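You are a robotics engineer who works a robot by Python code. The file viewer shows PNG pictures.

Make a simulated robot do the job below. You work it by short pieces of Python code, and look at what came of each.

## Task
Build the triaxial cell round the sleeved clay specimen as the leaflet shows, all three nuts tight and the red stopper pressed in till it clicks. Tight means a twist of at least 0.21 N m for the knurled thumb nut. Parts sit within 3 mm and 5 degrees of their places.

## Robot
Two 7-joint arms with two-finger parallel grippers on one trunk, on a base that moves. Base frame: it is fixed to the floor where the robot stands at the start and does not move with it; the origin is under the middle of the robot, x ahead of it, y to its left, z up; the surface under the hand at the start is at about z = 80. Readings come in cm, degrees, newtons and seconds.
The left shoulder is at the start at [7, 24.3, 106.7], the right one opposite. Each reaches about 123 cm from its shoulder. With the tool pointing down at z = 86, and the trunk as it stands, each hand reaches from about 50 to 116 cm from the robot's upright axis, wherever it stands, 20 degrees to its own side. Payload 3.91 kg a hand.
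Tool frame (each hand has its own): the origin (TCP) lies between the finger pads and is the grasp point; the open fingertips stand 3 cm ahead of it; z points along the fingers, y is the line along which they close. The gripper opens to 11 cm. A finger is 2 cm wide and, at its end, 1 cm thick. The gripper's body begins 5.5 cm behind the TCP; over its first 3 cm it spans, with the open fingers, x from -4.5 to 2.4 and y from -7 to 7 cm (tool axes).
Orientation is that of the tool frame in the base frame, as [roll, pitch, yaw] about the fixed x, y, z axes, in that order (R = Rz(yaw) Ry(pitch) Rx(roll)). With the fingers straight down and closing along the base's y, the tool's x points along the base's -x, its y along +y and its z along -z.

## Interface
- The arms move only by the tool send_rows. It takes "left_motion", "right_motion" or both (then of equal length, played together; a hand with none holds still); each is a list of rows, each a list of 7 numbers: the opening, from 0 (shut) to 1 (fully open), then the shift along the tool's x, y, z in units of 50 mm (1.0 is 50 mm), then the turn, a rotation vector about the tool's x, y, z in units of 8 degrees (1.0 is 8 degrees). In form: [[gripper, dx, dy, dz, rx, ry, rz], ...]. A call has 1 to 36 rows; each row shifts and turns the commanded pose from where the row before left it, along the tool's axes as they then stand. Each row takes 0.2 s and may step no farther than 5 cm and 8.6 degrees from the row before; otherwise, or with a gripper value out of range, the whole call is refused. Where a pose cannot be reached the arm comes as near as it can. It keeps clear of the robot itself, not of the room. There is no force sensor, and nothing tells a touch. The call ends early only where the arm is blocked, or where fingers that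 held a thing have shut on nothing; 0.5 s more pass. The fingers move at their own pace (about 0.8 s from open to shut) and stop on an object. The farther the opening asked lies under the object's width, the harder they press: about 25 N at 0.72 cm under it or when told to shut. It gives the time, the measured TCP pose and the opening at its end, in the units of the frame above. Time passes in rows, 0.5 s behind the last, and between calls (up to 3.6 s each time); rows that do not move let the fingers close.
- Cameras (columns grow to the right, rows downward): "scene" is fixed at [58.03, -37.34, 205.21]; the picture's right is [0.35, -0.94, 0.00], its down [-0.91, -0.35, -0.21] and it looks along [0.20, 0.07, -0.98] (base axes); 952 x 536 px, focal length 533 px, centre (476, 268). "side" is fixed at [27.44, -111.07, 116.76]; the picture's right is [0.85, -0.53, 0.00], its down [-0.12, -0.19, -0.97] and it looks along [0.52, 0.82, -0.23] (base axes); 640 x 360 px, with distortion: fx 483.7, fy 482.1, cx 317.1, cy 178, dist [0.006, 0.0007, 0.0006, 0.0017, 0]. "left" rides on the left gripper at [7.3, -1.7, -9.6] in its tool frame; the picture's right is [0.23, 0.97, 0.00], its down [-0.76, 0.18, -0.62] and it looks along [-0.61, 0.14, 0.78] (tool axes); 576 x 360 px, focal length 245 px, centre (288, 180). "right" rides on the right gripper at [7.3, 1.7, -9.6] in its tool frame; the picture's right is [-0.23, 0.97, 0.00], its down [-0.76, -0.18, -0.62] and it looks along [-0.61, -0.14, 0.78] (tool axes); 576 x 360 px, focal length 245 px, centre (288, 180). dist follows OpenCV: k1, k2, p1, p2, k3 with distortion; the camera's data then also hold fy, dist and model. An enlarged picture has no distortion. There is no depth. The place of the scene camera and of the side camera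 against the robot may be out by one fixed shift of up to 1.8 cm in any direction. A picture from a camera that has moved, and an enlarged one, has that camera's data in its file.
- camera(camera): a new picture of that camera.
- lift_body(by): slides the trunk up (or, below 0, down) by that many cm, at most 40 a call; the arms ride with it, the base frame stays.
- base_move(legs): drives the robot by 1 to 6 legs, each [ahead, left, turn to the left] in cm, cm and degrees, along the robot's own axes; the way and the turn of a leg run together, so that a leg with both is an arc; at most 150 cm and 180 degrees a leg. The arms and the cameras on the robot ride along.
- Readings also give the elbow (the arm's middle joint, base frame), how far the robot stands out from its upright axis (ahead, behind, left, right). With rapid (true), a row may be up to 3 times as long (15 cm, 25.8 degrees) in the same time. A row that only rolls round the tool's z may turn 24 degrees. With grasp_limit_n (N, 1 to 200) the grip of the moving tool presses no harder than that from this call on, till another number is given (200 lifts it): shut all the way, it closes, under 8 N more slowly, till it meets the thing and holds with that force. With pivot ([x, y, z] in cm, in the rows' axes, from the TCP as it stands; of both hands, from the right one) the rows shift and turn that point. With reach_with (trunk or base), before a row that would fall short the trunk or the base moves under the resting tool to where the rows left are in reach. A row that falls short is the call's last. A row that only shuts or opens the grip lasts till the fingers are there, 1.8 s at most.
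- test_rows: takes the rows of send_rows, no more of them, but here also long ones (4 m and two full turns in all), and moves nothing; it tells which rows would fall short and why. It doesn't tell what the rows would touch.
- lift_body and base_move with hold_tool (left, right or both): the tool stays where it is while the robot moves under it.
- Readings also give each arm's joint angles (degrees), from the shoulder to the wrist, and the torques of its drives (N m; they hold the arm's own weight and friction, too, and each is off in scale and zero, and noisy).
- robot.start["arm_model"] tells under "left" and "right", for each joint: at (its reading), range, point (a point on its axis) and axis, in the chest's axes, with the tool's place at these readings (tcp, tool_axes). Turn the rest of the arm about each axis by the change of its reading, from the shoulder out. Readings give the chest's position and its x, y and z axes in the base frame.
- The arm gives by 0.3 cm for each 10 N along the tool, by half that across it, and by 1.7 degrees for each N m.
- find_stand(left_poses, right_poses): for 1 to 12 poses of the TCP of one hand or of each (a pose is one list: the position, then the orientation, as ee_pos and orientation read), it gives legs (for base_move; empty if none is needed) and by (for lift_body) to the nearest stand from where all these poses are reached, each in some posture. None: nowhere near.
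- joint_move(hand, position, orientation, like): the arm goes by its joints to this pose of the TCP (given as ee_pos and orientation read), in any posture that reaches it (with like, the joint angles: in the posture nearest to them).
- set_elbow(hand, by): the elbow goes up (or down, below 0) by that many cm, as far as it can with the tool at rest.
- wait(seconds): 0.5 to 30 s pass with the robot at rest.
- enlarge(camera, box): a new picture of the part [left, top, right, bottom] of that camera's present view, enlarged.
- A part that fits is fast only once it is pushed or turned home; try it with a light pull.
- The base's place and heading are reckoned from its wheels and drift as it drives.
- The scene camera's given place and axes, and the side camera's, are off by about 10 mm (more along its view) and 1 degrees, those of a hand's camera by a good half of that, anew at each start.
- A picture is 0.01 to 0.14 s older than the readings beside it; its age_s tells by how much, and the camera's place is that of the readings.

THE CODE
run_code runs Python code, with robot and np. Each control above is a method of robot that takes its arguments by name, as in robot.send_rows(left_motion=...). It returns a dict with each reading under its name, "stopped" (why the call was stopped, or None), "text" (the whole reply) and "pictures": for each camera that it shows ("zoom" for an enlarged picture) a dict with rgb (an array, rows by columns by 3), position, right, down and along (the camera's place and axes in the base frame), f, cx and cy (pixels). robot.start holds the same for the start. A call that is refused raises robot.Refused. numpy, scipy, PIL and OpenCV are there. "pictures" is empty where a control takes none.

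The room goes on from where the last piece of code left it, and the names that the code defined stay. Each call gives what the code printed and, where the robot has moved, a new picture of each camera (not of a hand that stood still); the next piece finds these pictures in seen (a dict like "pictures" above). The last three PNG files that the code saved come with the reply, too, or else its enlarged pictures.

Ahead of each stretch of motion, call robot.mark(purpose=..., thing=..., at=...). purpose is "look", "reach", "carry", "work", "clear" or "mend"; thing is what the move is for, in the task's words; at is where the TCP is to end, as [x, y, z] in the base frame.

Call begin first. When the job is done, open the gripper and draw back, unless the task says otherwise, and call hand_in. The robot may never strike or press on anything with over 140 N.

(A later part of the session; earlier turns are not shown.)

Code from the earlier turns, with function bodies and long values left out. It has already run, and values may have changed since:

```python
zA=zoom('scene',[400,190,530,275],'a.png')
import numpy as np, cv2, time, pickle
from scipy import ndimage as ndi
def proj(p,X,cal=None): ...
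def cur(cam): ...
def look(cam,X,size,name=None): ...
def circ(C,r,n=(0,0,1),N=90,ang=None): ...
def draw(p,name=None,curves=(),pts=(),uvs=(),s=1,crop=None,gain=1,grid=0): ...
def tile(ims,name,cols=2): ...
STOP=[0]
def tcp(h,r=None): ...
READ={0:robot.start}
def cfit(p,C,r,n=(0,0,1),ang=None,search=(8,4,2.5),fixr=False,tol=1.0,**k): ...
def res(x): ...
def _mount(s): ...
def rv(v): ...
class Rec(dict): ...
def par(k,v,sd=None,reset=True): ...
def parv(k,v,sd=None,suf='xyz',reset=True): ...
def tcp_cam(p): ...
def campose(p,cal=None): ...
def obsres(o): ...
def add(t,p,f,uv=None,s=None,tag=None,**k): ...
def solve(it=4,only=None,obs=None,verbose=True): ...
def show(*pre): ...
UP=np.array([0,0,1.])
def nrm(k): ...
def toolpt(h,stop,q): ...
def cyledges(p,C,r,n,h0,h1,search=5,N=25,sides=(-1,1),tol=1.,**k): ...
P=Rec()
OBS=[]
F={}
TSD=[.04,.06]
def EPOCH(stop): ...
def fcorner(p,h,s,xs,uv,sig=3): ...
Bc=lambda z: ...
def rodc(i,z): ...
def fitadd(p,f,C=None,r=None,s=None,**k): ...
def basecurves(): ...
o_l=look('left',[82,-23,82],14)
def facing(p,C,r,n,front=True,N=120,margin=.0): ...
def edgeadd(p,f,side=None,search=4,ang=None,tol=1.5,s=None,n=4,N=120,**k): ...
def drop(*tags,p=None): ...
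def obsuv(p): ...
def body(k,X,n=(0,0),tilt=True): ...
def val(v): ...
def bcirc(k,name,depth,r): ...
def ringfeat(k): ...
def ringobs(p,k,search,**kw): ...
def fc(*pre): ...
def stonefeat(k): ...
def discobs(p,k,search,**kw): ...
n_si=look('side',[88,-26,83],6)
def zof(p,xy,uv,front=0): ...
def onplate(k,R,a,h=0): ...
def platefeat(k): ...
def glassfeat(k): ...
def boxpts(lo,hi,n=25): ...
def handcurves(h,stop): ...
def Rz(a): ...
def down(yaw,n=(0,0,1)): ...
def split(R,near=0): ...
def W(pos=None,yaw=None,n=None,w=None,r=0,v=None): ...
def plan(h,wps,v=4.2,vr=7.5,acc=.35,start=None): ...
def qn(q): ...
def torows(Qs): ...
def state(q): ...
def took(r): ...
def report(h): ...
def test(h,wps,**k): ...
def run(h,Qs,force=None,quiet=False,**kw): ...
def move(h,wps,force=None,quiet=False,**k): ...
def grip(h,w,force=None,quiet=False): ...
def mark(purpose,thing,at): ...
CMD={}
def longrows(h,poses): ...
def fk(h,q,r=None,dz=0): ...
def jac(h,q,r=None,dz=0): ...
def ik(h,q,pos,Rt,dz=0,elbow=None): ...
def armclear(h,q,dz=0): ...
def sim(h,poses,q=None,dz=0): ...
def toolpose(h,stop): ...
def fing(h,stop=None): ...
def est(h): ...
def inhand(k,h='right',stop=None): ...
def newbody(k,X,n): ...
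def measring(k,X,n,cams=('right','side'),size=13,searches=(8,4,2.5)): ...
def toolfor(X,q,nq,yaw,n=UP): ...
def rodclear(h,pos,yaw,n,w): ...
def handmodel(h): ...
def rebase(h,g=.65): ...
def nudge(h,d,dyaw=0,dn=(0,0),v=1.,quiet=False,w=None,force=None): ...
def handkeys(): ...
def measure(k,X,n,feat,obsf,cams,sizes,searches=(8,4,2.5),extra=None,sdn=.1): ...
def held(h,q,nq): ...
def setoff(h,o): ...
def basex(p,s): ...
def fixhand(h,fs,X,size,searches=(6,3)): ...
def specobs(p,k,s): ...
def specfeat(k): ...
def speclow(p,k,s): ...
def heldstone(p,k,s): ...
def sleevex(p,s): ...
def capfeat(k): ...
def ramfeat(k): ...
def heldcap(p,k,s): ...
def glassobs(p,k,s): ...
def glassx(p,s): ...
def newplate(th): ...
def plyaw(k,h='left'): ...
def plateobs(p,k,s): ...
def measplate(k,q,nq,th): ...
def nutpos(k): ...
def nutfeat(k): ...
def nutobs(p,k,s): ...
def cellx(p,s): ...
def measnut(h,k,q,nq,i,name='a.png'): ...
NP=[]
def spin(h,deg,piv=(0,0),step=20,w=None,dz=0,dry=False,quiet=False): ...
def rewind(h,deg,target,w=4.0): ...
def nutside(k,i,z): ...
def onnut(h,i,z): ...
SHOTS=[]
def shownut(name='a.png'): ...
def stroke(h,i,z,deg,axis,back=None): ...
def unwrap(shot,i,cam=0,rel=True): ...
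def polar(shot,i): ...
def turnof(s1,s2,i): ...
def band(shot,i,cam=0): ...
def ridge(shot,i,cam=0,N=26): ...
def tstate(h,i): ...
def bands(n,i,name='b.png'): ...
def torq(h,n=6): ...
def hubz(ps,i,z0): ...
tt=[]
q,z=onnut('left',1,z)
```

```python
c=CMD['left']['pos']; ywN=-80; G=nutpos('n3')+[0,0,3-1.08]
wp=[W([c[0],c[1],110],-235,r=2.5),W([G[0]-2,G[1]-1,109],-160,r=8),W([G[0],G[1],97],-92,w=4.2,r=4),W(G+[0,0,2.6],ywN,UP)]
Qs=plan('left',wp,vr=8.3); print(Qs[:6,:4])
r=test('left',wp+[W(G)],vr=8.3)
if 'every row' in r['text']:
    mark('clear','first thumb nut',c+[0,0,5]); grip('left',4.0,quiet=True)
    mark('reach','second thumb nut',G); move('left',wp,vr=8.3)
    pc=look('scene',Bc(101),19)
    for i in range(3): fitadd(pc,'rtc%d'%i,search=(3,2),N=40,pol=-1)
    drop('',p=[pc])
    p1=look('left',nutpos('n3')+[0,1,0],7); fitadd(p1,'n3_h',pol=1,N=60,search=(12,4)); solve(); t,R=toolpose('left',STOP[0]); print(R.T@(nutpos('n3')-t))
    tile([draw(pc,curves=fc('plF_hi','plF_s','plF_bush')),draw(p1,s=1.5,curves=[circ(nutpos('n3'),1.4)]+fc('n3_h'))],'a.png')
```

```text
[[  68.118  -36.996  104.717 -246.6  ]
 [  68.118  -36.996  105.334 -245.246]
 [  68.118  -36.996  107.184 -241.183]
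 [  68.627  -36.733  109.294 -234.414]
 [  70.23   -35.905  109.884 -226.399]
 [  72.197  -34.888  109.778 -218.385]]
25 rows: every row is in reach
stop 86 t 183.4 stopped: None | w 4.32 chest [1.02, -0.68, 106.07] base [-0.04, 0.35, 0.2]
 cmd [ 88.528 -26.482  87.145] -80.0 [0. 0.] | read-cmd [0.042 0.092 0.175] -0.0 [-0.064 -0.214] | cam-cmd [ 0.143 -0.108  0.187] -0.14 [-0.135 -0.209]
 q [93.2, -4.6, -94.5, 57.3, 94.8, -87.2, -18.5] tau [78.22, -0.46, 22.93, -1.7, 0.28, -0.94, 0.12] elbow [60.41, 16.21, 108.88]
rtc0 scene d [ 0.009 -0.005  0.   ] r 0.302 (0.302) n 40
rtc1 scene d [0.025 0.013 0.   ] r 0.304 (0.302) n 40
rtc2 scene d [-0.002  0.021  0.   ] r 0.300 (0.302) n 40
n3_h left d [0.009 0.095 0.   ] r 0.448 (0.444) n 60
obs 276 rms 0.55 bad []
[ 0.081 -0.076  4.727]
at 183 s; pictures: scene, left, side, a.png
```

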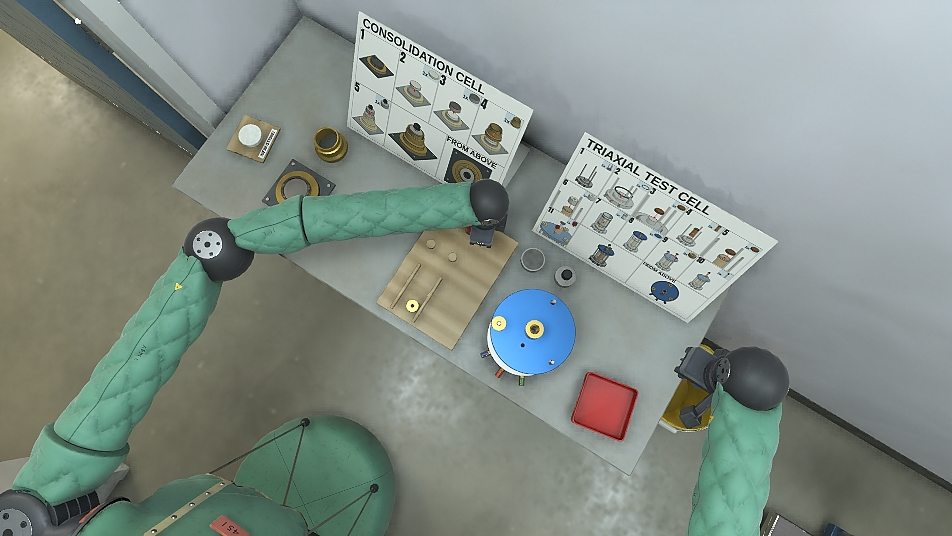

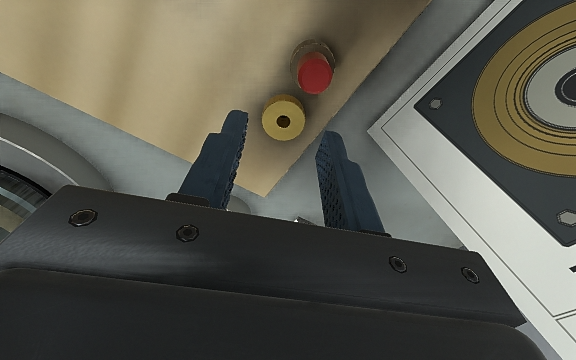

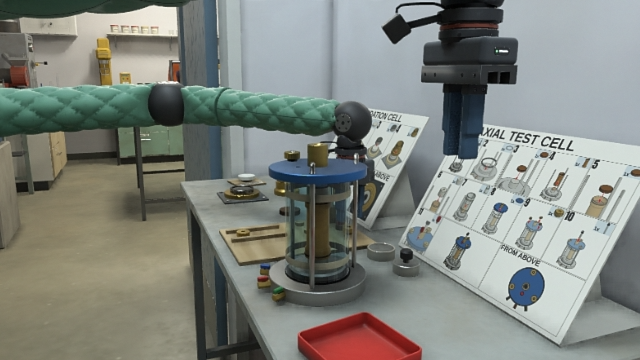

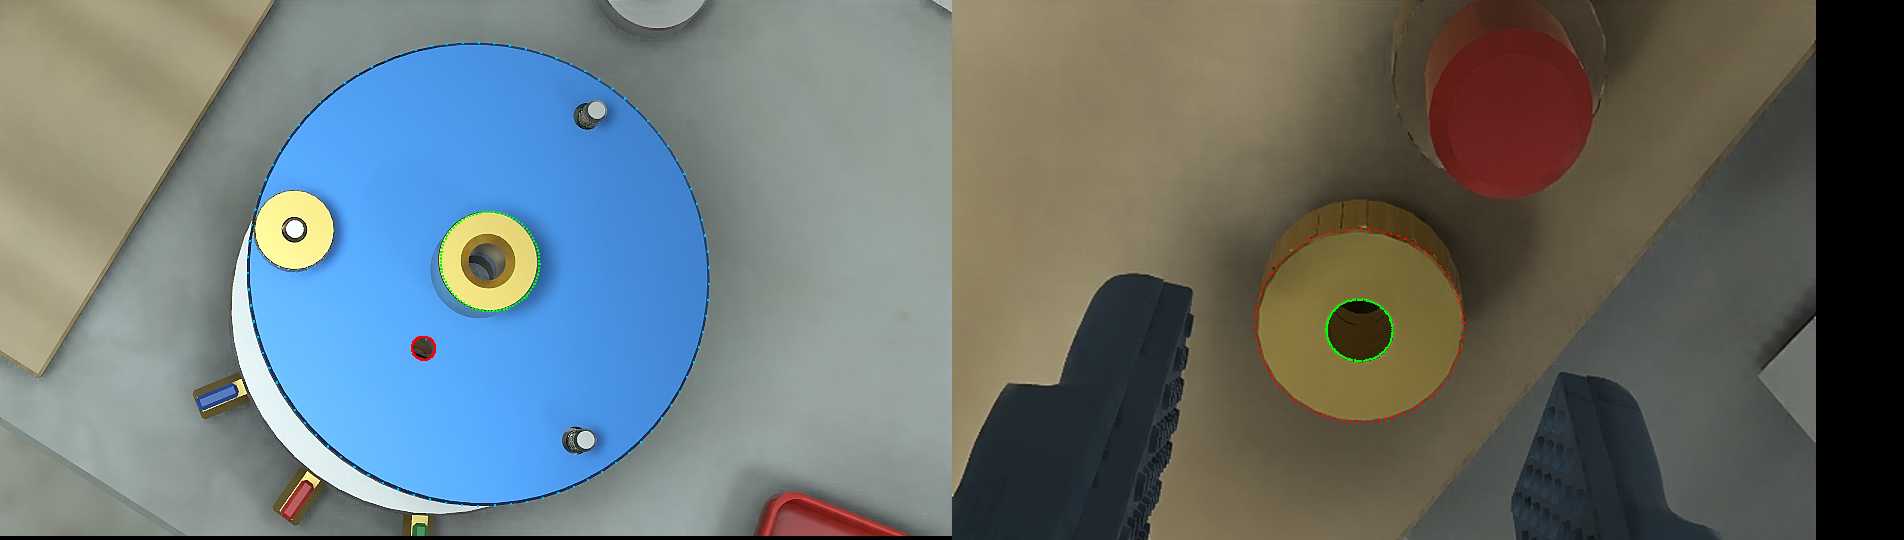

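```python
par('T.r',.89,.03);par('T.rt',.68,.1);par('T.h',1.75,.1)
def stopfeat(k): bcirc(k,'_t',0,'T.rt');bcirc(k,'_c',.2,'T.r');bcirc(k,'_b','T.h','T.r');bcirc(k,'_ax',1,'T.r')
body('st',[88.85,-22.95,84.0],tilt=False); stopfeat('st')
for s in (8,3):
    drop('st_')
    for p in (p1,zA,o_l): edgeadd(p,'st_c','back',s,minc=5)
    for p in (zA,o_l,n_si): edgeadd(p,'st_b','front',min(s,4),minc=5)
    edgeadd(n_si,'st_t','back',min(s,4)); add('cyl',n_si,'st_ax',cyledges(n_si,*F['st_ax'](),-.4,.6,4,N=12))
    solve(only=['st.','T.'],verbose=s==3)
solve(); show('st.','T.')
def recell():
    """the cell's present place from the scene camera; no whole refit after this"""
    pc=look('scene',Bc(101),19); n0=len(OBS)
    for i in range(3): fitadd(pc,'rtc%d'%i,search=(4,2),N=40,pol=-1)
    edgeadd(pc,'plF_hi','back',4,pol=1,minc=10); edgeadd(pc,'plF_lo','front',4,pol=1,minc=10); edgeadd(pc,'plF_s',None,4,pol=1,N=40); edgeadd(pc,'plF_bush',None,4)
    ks=['B.x','B.y','B.th','plF.x','plF.y','plF.th']; old=np.array([P[k] for k in ks]); solve(only=ks,obs=OBS[n0:]); del OBS[n0:]; print('cell moved',np.array([P[k] for k in ks])-old); return pc
recell()
def picknut(h,k,yw,kk):
    rebase(h,.45); move(h,[W(nutpos(k)+[0,0,3-1.1],yw,UP)],v=1.4)
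    p1=fixhand(h,[(k+'_h',None,dict(pol=1))],nutpos(k),5,searches=(20,4)); t,R=toolpose(h,STOP[0]); q=R.T@(nutpos(k)-t); print(q)
    assert abs(q[1])<.35 and abs(q[0])<.3 and 1.65<q[2]<2.15
    grip(h,0,force=40)
    ps=measure(kk,nutpos(k)-R[:,1]*q[1],UP,nutfeat,nutobs,(h,),(5,),sdn=.005,searches=(14,5,3)); q,nq=inhand(kk,h); print(q,nq); drop('',p=ps); return q,np.array([0,0,-1.])
q,nq=picknut('left','n3',ywN,'nb1')
yw=84; c=CMD['left']['pos']; T=rodc(0,P['B.z4']+1.6+.8)-down(yw)@q
wp=[W(c+[0,0,4],v=2.2,r=1),W([c[0]-1,c[1]-1.5,110.5],0,r=8),W([T[0],T[1],110.5],yw-4,r=2.5),W(T,yw)]
r=test('left',wp,vr=8.3)
if 'every row' in r['text']:
    mark('carry','second thumb nut',T-[0,0,2.1]); move('left',wp,vr=8.3)
    q,nq,e=measnut('left','nb2',q,nq,0)
```

```text
obs 8 rms 0.6 bad []
obs 284 rms 0.56 bad []
st.x=88.862(0.014) st.y=-22.932(0.013) st.z=84.036(0.052) st.nx=0.000(0.000) st.ny=0.000(0.000)
T.r=0.885(0.005) T.rt=0.680(0.029) T.h=1.787(0.023)
rtc0 scene d [ 0.009 -0.005  0.   ] r 0.302 (0.302) n 40
rtc1 scene d [0.025 0.013 0.   ] r 0.304 (0.302) n 40
rtc2 scene d [-0.002  0.021  0.   ] r 0.300 (0.302) n 40
obs 7 rms 0.87 bad [('plF_bush', 'scene', 371, np.float64(2.1))]
cell moved [ 0.011  0.01  -0.129  0.013  0.038  0.135]
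 err [ 0.08  -0.075  0.195 -0.128 -0.134 -0.189] offset in all [ 0.019  0.097  0.183 -0.155  0.165 -0.164]
stop 87 t 185.0 stopped: None | w 4.32 chest [1.02, -0.67, 106.07] base [-0.04, 0.35, 0.2]
 cmd [ 88.532 -26.476  84.515] -80.0 [0. 0.] | read-cmd [ 0.048 -0.244 -0.105] -0.2 [-0.18  -0.133] | cam-cmd [ 0.063 -0.127 -0.106] -0.19 [-0.199 -0.089]
 q [91.3, -4.7, -94.9, 57.0, 93.3, -86.0, -18.5] tau [78.16, -1.07, 21.32, -1.48, 0.13, -1.24, 0.25] elbow [60.46, 16.27, 107.31]
obs 1 rms 0.9 bad []
[ 0.153 -0.058  1.763]
stop 88 t 185.6 stopped: None | w 2.71 chest [1.02, -0.66, 106.07] base [-0.04, 0.35, 0.2]
 cmd [ 88.532 -26.476  84.515] -80.0 [0. 0.] | read-cmd [ 0.078 -0.244 -0.085] -0.2 [-0.064 -0.214] | cam-cmd [ 0.096 -0.128 -0.095] -0.2 [-0.099 -0.205]
 q [91.3, -4.8, -94.9, 56.8, 93.4, -86.1, -18.6] tau [78.66, 0.12, 22.92, -1.51, 0.28, -1.15, 0.11] elbow [60.32, 16.13, 107.07]
obs 3 rms 0.84 bad []
nb1.x=88.617(0.046) nb1.y=-26.596(0.051) nb1.z=82.613(0.064) nb1.nx=-0.002(0.005) nb1.ny=0.003(0.005)
[0.058 0.005 1.813] [ 0.007  0.001 -1.   ]
25 rows: left hand would fall short: row 23 (row 23: joint 2 at its end (1 is at the shoulder); short by 1.6 cm and 5.0 degrees; the last pose is in reach with the trunk moved by 5.0 cm; with reach_with the robot looks for a place from which the rows are in reach)
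at 186 s; pictures: scene, left, side, 558_zoom.png, 561_zoom.png, 564_zoom.png
```

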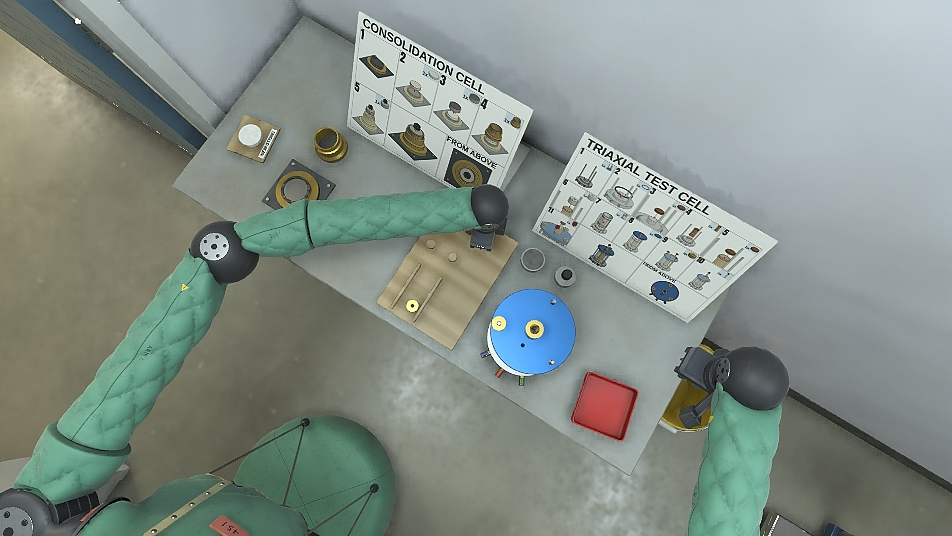

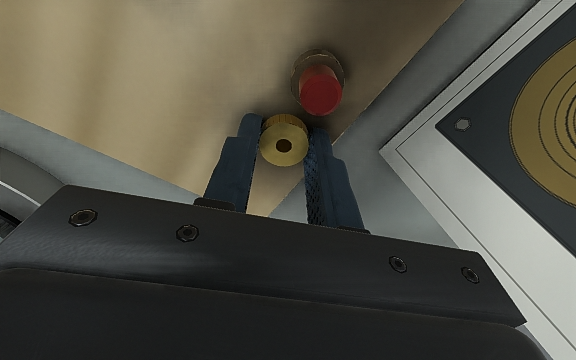

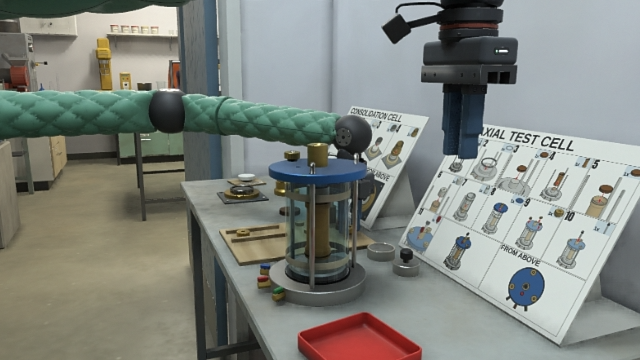

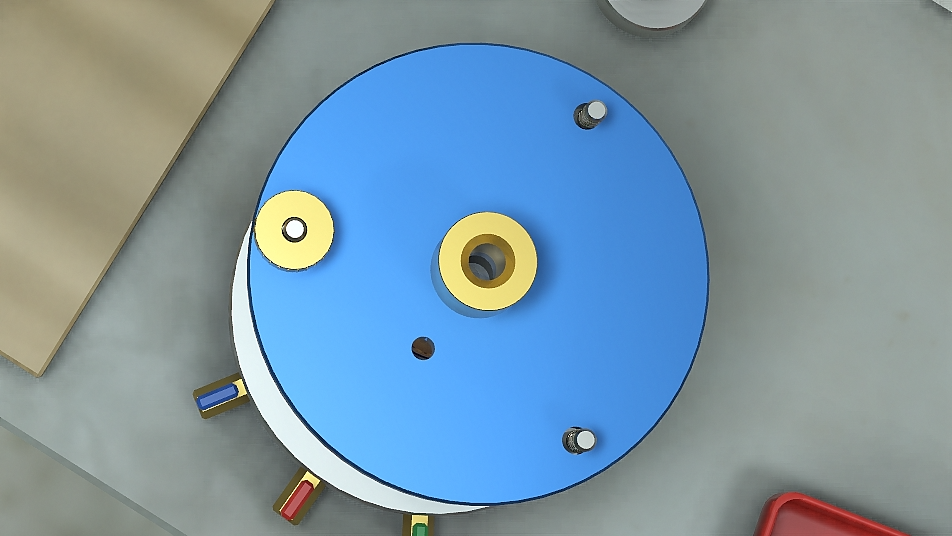

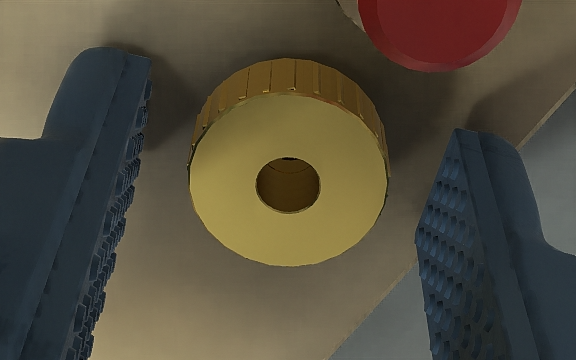

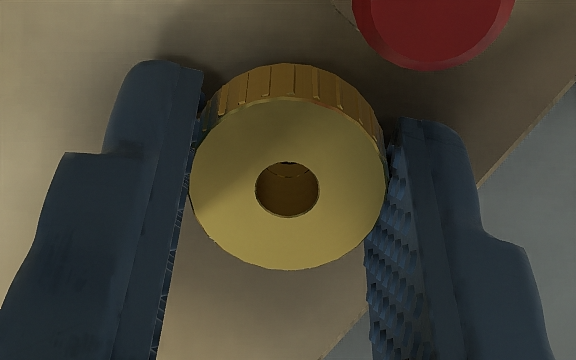

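```python
for yw,zf in [(84,108.3),(70,109),(60,109),(45,109),(20,109)]:
  for mg in (0,1.0):
    T=rodc(0,P['B.z4']+1.6+.8)-down(yw)@q+[0,-mg,0]
    rows=longrows('left',[np.r_[c+[0,0,15],-30],np.r_[c[0]-3,c[1]-5,zf,10],np.r_[T[:2],zf,yw],np.r_[T-[0,0,2.2],yw],np.r_[T-[0,0,2.2],yw-110],np.r_[T-[0,0,2.2],yw-220],np.r_[T-[0,0,2.2],-232],np.r_[T-[0,0,2.2],-120],np.r_[T-[0,0,2.2],-20],np.r_[T-[0,0,2.2],yw]])
    print(yw,zf,mg,robot.test_rows(left_motion=rows)['text'][:200])
T=rodc(0,105)
for dz in (0,8,15): sim('left',[np.r_[T,0],np.r_[T,70]],dz=dz)
```

```text
84 108.3 0 left hand would fall short: row 3 (row 3: the arm would meet the robot's body; short by 1.1 cm and 5.0 degrees; another posture of the arm reaches the last pose; with reach_with the robot looks for a 
84 108.3 1.0 left hand would fall short: row 3, 4, 5, 6, 7, 8, 9, 10 (row 3: joint 2 at its end (1 is at the shoulder); short by 2.7 cm and 11.0 degrees; the last pose is in reach with the trunk moved by 10.0 cm; 
70 109 0 left hand would fall short: row 3, 4 (row 3: joint 2 at its end (1 is at the shoulder); short by 1.3 cm and 5.0 degrees; another posture of the arm reaches the last pose; with reach_with the robot loo
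70 109 1.0 left hand would fall short: row 3, 4, 5, 6, 7, 8, 9, 10 (row 3: joint 2 at its end (1 is at the shoulder); short by 2.6 cm and 9.0 degrees; the last pose is in reach with the trunk moved by 10.0 cm; w
60 109 0 left hand would fall short: row 3 (row 3: joint 2 at its end (1 is at the shoulder); short by 1.1 cm and 3.0 degrees; another posture of the arm reaches the last pose; with reach_with the robot looks 
60 109 1.0 left hand would fall short: row 3, 4, 5, 6, 7, 8, 9, 10 (row 3: joint 2 at its end (1 is at the shoulder); short by 3.0 cm and 8.0 degrees; the last pose is in reach with the trunk moved by 15.0 cm; w
45 109 0 left hand would fall short: row 3 (row 3: joint 2 at its end (1 is at the shoulder); short by 1.2 cm and 2.0 degrees; another posture of the arm reaches the last pose; with reach_with the robot looks 
45 109 1.0 left hand would fall short: row 3, 4, 5, 6, 7, 8, 9, 10 (row 3: joint 2 at its end (1 is at the shoulder); short by 2.6 cm and 5.0 degrees; the last pose is in reach with the trunk moved by 15.0 cm; w
20 109 0 left hand would fall short: row 3, 8 (row 3: joint 2 at its end (1 is at the shoulder); short by 0.8 cm and 0.0 degrees; another posture of the arm reaches the last pose; with reach_with the robot loo
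20 109 1.0 left hand would fall short: row 3, 4, 5, 6, 7, 8, 9, 10 (row 3: joint 2 at its end (1 is at the shoulder); short by 2.5 cm and 1.0 degrees; the last pose is in reach with the trunk moved by 15.0 cm; w
[ 75.89 -45.48 105.     0.  ] q [104. -24. -89.  43. 103. -96.  68.] elbow [ 54.  -1. 118.] clear 14.4
[ 75.89 -45.48 105.    70.  ] q [106. -24. -92.  43. 106. -95. 137.] elbow [ 53.  -1. 119.] clear 14.7
[ 75.89 -45.48 105.     0.  ] q [ 99. -22. -92.  47. 100. -92.  70.] elbow [ 55.   0. 122.] clear 15.4
[ 75.89 -45.48 105.    70.  ] q [101. -22. -94.  47. 103. -91. 139.] elbow [ 55.  -0. 123.] clear 15.6
[ 75.89 -45.48 105.     0.  ] q [ 95. -22. -94.  49.  97. -88.  70.] elbow [ 56.   0. 125.] clear 15.6
[ 75.89 -45.48 105.    70.  ] q [ 96. -22. -96.  49.  99. -87. 140.] elbow [ 56.   0. 126.] clear 15.6
at 186 s; pictures: scene, side
```

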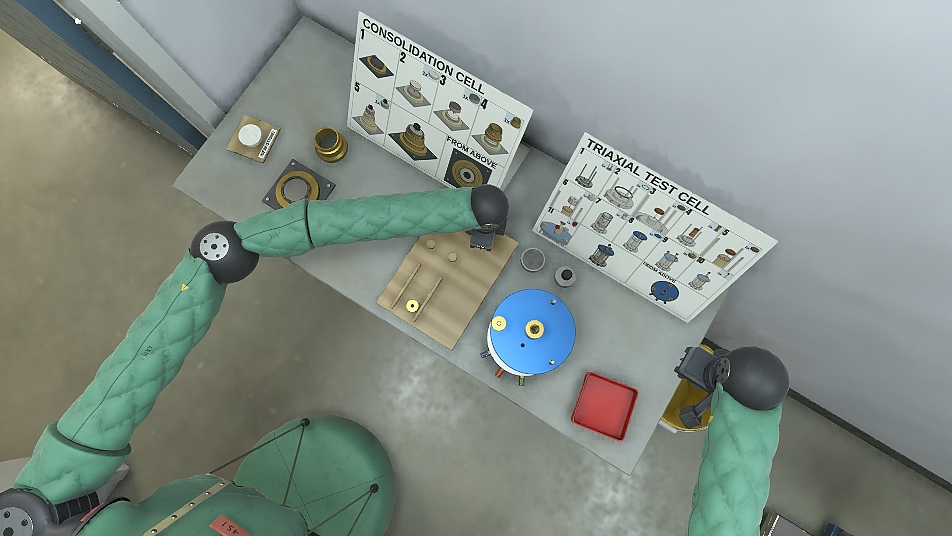

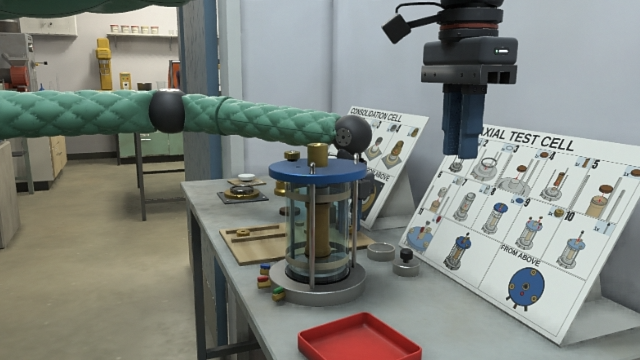

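```python
c=CMD['left']['pos']
wp=[W(c+[0,0,4],v=2.2,r=1),W([c[0]-1.2,c[1]-1,110],0)]
r=test('left',wp,vr=8.3)
mark('carry','second thumb nut',rodc(0,105.2)); move('left',wp,vr=8.3)
before={h:(est(h),dict(CMD[h])) for h in ('left','right')}
r=robot.base_move(legs=[[0,0,-6]]); took(r); print(r['text']); EP0=STOP[0]
```

```text
15 rows: every row is in reach
stop 89 t 189.0 stopped: None | w 2.71 chest [0.98, -0.67, 106.57] base [-0.04, 0.35, 0.2]
 cmd [ 87.332 -27.476 110.   ] 0.0 [0. 0.] | read-cmd [-0.082  0.106 -0.14 ] -0.0 [-0.1  0.1] | cam-cmd [-0.135  0.073 -0.121] 0.15 [-0.042  0.203]
 q [106.3, -6.8, -89.6, 51.8, 103.4, -98.0, 59.7] tau [77.38, 5.62, 21.01, -5.39, 0.21, -1.02, -0.08] elbow [58.13, 13.72, 121.47]
time_s: 190.4
left_ee_pos: [83.96, -36.36, 109.95]
left_orientation: [179.8, 0.3, 174.2]
left_width: 2.71
left_joint angles: [106.3, -7.0, -89.6, 51.7, 103.3, -98.1, 59.7]
left_joint torques: [75.95, 10.22, 22.18, -5.84, 0.14, -0.93, 0.1]
left_elbow: [59.15, 7.74, 121.37]
right_ee_pos: [63.25, -79.07, 109.79]
right_orientation: [179.7, 0.2, 162.2]
right_width: 1.91
right_joint angles: [-28.8, 111.1, 34.8, 84.9, -72.3, 94.9, -161.2]
right_joint torques: [29.8, 27.92, 16.55, -5.43, 0.33, -0.25, 0.05]
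right_elbow: [12.37, -75.82, 123.85]
trunk travel left (down, up): [-51.1, 42.9]
robot x, y, heading: [-0.05, -0.43, -5.7]
stands out: [93.1, 27.0, 31.1, 83.2]
chest position: [0.86, -0.9, 106.57]
chest axes: [[0.9948, -0.1016, -0.0091], [0.1017, 0.9948, 0.0073], [0.0083, -0.0082, 0.9999]]
at 190 s; pictures: scene, right, left, side
```

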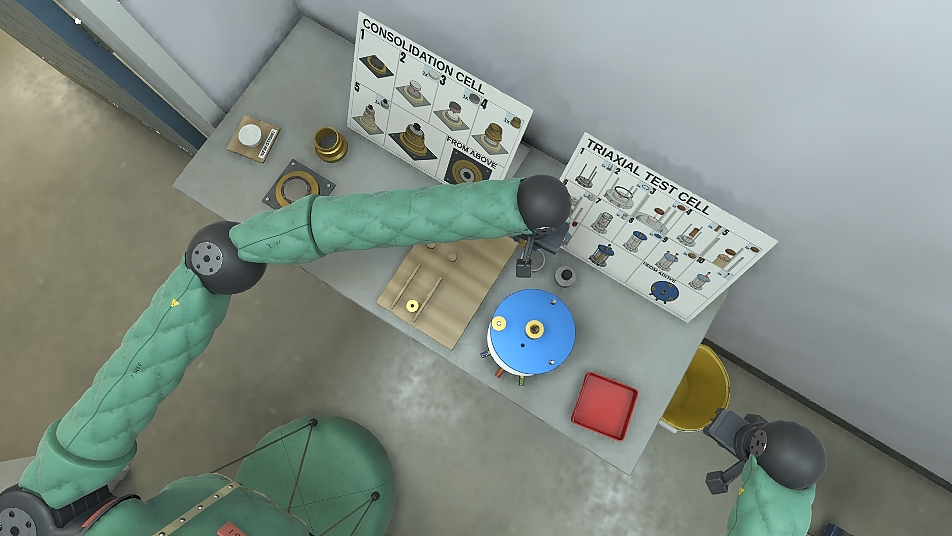

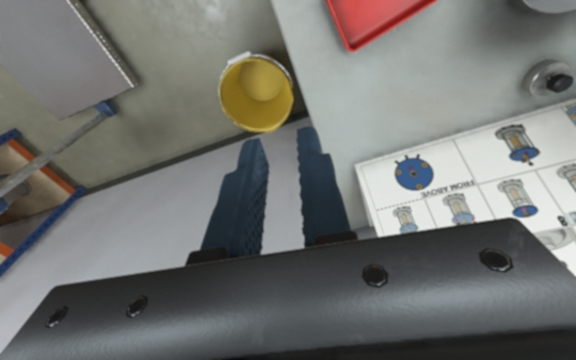

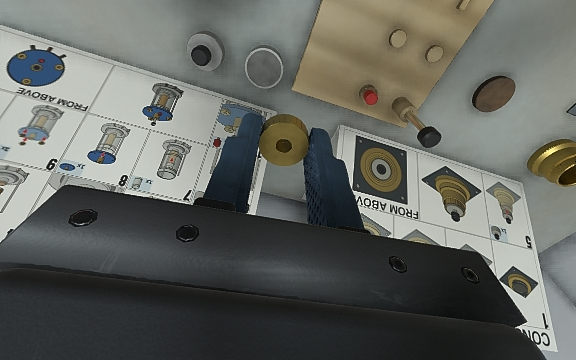

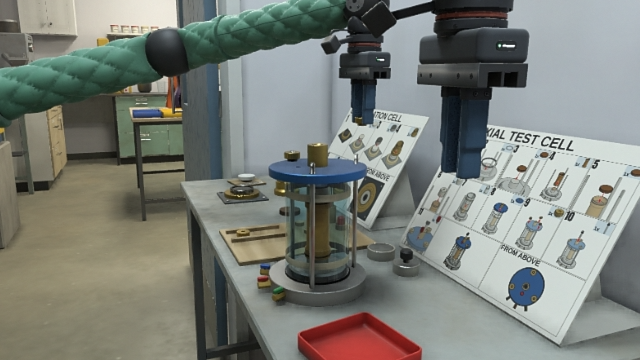

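```python
import inspect
import dis, io
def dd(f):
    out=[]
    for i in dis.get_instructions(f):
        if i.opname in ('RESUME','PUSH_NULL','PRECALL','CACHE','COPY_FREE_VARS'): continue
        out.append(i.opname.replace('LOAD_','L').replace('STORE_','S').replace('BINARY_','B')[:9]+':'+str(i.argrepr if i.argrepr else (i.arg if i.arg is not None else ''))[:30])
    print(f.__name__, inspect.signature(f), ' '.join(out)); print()
for f in (toolpose,took,cur,look,handkeys,solve): dd(f)
print(type(P), [k for k in dir(P) if not k.startswith('__')])
print(handkeys())
print([k for k in P if k.startswith(('left','right','L','R','sc','si','cam','k'))][:120])
```

```text
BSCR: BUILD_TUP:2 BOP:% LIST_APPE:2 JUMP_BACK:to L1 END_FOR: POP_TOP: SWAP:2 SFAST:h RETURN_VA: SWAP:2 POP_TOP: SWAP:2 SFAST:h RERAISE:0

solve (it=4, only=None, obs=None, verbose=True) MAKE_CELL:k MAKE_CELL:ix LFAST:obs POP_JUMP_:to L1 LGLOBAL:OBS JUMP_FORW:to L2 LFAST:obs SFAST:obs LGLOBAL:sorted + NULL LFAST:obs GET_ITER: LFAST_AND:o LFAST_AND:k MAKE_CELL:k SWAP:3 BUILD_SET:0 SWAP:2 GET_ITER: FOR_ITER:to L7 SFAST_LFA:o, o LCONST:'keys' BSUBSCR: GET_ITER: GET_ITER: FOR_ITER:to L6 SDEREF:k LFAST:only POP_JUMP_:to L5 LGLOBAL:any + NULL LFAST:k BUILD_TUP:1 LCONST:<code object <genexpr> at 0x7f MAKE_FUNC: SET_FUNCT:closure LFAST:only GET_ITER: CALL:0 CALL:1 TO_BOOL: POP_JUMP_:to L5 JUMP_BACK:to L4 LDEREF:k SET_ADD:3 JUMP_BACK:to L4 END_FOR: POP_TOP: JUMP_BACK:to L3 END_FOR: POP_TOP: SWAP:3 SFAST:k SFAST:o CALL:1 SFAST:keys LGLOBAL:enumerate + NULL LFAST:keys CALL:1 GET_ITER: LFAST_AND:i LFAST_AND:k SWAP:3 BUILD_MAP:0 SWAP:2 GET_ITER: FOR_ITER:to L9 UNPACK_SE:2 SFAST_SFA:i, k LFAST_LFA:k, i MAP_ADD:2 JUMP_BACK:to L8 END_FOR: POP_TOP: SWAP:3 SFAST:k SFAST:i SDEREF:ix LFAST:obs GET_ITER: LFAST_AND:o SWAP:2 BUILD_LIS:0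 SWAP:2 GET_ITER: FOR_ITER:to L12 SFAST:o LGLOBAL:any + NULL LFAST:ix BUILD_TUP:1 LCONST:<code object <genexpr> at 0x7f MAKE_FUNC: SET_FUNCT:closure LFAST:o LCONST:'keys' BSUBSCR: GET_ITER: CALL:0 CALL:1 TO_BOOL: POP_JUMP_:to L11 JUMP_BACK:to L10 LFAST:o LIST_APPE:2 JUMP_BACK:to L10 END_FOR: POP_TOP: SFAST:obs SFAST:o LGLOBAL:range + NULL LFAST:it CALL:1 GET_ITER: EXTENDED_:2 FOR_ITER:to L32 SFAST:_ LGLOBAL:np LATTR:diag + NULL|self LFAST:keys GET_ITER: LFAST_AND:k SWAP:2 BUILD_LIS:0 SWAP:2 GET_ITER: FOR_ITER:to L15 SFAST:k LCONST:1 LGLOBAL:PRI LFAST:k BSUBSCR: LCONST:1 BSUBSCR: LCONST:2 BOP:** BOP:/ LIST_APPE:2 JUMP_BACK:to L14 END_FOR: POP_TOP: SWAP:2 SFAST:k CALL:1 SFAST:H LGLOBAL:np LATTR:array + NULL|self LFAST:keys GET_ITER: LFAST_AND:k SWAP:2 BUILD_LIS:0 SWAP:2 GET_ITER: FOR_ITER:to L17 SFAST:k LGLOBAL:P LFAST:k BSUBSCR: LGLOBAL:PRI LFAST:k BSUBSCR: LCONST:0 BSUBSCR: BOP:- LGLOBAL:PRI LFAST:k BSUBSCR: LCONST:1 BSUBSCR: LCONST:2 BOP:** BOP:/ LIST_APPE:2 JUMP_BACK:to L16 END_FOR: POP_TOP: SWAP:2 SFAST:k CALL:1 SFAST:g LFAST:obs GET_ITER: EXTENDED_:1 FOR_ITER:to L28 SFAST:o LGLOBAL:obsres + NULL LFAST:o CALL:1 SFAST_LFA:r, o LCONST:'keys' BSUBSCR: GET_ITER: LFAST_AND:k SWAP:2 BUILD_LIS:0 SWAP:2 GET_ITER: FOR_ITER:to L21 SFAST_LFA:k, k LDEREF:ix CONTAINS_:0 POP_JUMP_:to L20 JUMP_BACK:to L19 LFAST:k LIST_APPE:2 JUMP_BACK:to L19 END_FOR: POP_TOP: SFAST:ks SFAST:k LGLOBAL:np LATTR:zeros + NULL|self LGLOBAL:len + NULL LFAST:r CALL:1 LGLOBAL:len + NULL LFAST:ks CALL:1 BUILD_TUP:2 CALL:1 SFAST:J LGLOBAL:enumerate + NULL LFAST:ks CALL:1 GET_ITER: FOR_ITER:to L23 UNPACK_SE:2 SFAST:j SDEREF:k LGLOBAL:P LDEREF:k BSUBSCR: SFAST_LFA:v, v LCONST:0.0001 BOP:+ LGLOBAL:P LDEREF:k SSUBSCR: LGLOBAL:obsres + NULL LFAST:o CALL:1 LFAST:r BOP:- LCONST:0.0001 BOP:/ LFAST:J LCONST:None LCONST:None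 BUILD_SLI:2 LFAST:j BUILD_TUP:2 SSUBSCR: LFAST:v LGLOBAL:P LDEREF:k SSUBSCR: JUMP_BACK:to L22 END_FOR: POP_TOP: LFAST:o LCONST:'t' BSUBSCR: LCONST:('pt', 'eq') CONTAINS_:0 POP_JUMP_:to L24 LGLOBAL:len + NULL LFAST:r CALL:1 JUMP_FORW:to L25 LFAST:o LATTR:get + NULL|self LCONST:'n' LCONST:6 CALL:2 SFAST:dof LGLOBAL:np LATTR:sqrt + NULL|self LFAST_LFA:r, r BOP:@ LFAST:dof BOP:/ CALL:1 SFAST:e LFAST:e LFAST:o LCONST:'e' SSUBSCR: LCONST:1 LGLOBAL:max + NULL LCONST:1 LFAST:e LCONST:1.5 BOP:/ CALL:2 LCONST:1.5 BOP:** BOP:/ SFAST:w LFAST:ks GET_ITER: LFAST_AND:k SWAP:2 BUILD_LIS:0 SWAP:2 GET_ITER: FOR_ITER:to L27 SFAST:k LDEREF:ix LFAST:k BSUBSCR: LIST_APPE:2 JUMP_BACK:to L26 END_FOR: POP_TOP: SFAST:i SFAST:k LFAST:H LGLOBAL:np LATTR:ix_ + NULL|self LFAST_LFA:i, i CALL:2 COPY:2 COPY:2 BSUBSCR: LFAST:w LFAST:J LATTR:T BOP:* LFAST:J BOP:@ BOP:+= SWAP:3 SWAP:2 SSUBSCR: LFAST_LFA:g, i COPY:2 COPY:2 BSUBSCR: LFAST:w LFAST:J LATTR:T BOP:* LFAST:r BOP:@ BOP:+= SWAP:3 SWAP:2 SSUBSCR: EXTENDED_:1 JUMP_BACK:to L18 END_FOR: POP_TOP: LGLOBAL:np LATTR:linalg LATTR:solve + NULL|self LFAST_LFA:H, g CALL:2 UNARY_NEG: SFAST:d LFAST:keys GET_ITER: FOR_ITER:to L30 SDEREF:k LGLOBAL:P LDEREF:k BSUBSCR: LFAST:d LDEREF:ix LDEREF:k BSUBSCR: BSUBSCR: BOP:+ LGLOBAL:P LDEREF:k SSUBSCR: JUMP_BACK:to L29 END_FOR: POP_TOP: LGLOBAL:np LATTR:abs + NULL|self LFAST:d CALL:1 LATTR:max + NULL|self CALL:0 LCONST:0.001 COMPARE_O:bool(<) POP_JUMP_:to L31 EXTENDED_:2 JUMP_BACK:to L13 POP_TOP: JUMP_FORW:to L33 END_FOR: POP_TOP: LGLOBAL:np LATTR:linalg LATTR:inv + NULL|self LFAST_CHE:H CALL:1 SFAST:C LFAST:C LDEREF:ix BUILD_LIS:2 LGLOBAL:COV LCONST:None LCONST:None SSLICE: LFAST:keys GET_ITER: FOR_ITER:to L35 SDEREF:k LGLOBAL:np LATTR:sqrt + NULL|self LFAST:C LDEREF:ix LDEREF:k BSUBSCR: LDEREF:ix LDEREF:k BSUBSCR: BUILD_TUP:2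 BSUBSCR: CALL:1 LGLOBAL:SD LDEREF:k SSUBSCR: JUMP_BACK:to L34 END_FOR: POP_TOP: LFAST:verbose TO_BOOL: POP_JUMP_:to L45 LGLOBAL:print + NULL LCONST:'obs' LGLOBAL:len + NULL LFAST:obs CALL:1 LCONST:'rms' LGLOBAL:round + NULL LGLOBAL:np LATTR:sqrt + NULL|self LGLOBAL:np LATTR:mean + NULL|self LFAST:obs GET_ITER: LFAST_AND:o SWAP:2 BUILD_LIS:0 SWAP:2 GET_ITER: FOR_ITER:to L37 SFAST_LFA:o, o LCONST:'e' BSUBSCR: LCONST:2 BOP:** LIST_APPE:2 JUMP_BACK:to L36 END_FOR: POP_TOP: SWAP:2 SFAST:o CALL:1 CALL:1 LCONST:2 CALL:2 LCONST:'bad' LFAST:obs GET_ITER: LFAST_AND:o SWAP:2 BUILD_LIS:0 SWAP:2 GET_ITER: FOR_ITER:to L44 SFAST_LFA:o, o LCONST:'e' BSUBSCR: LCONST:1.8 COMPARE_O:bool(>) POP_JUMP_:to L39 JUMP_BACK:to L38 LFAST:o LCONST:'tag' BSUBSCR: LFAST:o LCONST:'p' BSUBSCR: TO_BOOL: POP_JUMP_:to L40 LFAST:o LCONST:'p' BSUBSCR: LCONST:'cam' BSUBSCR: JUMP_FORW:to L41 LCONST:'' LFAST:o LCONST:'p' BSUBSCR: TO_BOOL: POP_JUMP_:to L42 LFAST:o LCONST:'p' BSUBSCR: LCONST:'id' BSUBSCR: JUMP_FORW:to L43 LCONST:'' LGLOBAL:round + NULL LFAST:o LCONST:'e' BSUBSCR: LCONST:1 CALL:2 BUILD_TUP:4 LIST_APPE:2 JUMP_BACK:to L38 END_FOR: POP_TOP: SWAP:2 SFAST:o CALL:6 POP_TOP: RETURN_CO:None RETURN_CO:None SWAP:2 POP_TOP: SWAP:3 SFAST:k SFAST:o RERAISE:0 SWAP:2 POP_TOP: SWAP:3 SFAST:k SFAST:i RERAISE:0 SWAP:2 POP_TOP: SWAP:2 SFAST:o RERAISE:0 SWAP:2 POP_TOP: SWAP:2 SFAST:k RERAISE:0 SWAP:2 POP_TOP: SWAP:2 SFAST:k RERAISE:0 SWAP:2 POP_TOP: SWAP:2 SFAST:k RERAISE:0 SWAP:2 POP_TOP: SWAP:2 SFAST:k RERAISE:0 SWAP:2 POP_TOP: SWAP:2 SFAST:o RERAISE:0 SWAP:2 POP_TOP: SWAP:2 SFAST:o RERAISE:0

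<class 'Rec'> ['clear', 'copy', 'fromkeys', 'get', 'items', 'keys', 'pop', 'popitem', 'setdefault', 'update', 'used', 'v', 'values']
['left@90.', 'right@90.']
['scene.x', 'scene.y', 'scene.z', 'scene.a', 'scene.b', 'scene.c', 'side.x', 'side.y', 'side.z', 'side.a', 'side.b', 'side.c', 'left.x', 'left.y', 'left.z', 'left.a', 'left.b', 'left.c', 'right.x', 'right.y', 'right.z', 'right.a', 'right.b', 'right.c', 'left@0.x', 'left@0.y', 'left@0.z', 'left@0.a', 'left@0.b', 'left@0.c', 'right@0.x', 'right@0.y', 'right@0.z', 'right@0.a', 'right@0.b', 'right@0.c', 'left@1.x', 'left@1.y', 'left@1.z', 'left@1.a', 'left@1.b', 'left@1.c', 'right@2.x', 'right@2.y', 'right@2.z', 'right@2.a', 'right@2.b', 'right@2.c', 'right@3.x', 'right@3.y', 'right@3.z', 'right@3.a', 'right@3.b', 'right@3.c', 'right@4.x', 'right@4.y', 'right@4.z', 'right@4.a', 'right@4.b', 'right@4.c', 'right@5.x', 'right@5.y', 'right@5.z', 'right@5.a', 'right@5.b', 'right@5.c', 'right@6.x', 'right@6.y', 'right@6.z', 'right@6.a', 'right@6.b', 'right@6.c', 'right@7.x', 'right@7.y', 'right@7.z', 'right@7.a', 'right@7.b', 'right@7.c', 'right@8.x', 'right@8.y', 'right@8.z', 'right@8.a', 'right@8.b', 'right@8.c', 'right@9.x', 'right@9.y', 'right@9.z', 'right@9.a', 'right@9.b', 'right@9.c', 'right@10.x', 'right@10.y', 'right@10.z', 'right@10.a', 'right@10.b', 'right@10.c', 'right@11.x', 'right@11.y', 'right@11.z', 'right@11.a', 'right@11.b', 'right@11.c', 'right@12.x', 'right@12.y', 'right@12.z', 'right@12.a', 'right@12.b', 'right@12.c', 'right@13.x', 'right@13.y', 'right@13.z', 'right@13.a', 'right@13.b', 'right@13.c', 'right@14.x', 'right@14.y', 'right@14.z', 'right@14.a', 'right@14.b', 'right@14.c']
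at 190 s; pictures: none, as the robot has not moved
```

```python
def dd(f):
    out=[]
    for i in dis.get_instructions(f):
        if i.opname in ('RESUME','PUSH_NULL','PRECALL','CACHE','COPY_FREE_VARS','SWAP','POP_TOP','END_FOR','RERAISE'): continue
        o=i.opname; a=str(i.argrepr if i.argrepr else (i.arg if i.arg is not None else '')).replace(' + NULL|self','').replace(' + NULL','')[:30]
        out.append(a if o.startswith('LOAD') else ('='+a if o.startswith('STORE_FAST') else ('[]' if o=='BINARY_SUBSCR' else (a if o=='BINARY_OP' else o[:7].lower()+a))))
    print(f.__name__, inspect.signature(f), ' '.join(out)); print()
for f in (toolpose,took,cur,look): dd(f)
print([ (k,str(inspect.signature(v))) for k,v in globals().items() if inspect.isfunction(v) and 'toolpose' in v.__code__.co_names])
```

```text
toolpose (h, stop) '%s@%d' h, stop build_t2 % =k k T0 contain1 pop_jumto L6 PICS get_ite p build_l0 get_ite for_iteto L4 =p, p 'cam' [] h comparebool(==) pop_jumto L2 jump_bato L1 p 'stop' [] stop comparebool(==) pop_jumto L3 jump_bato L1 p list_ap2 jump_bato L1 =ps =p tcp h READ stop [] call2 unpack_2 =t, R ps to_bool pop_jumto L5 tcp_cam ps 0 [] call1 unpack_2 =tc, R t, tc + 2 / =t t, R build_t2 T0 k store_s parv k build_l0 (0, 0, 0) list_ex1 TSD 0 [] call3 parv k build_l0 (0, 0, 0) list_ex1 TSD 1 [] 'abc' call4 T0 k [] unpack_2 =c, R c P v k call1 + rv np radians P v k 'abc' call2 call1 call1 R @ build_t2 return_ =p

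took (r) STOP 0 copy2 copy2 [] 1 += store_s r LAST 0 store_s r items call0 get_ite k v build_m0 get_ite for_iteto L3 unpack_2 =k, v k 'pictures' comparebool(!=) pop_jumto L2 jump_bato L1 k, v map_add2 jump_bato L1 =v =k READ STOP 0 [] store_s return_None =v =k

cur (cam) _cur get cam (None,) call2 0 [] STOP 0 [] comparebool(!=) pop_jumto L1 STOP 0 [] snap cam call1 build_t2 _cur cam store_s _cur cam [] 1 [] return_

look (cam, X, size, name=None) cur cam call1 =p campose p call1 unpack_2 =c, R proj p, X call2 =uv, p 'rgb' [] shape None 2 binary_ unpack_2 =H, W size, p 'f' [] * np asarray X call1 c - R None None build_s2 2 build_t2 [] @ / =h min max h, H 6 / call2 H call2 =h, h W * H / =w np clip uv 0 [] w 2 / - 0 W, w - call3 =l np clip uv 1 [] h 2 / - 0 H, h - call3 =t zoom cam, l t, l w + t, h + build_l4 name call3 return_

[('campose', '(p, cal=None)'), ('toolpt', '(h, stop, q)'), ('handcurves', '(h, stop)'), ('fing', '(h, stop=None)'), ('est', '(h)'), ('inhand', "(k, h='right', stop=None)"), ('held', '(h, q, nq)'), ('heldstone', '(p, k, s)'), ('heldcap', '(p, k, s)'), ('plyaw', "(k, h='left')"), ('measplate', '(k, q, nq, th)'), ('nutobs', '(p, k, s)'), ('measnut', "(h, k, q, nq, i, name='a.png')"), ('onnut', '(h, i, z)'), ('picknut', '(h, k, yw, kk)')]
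at 190 s; pictures: none, as the robot has not moved
```

```python
_toolpose0=toolpose
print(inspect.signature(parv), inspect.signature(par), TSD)
par('ODO.x',0,.3); par('ODO.y',0,.3); par('ODO.c',0,.5)
def toolpose(h,stop):
    t,R=_toolpose0(h,stop)
    if stop>=EP0:
        Q=rv(np.radians([0,0,P['ODO.c']])); return Q@t+np.array([P['ODO.x'],P['ODO.y'],0]),Q@R
    return t,R
print(READ[90]['text'])
print(before)
print(est('left'),est('right'))
print([k for k in F if k.startswith(('st','ram','plF','n2','rt'))])
pl=cur('left'); pr=cur('right'); ps=cur('side'); pc=cur('scene')
tile([draw(pl,curves=fc('st','ram','plF','n2'),s=1.6),draw(pr,curves=fc('st','ram','plF','n2'),s=1.6),draw(ps,curves=fc('plF'),s=1.45),draw(pc,curves=fc('plF'),s=1)],'a.png',2)
```

```text
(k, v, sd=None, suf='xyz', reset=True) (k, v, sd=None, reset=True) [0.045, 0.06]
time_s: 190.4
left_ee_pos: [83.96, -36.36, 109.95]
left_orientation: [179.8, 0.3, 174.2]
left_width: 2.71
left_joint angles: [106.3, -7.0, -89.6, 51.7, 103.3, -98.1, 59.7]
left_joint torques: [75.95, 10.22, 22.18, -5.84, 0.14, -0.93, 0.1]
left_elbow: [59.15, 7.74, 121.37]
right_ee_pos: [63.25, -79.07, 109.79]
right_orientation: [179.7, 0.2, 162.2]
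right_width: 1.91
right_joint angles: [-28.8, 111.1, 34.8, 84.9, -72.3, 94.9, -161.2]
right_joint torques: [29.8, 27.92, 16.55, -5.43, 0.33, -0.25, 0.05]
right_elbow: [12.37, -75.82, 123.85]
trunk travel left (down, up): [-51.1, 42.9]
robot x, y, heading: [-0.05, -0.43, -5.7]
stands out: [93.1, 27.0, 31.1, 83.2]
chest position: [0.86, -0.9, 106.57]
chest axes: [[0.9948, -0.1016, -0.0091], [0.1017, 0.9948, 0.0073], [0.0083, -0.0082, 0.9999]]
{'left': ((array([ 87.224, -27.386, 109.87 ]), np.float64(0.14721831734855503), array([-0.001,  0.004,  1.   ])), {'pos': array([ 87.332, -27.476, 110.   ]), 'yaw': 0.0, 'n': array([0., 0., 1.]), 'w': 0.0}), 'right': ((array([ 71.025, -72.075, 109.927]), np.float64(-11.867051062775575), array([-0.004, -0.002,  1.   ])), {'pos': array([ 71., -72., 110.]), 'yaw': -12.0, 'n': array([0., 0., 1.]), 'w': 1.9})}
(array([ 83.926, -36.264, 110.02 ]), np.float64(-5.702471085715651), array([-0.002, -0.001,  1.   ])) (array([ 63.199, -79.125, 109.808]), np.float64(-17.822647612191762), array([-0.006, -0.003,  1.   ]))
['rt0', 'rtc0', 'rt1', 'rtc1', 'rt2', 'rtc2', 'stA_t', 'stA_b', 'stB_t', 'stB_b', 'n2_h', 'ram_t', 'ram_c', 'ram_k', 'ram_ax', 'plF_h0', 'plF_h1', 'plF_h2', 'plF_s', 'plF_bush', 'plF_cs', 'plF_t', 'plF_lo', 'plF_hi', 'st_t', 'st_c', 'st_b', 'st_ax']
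at 190 s; pictures: a.png
```

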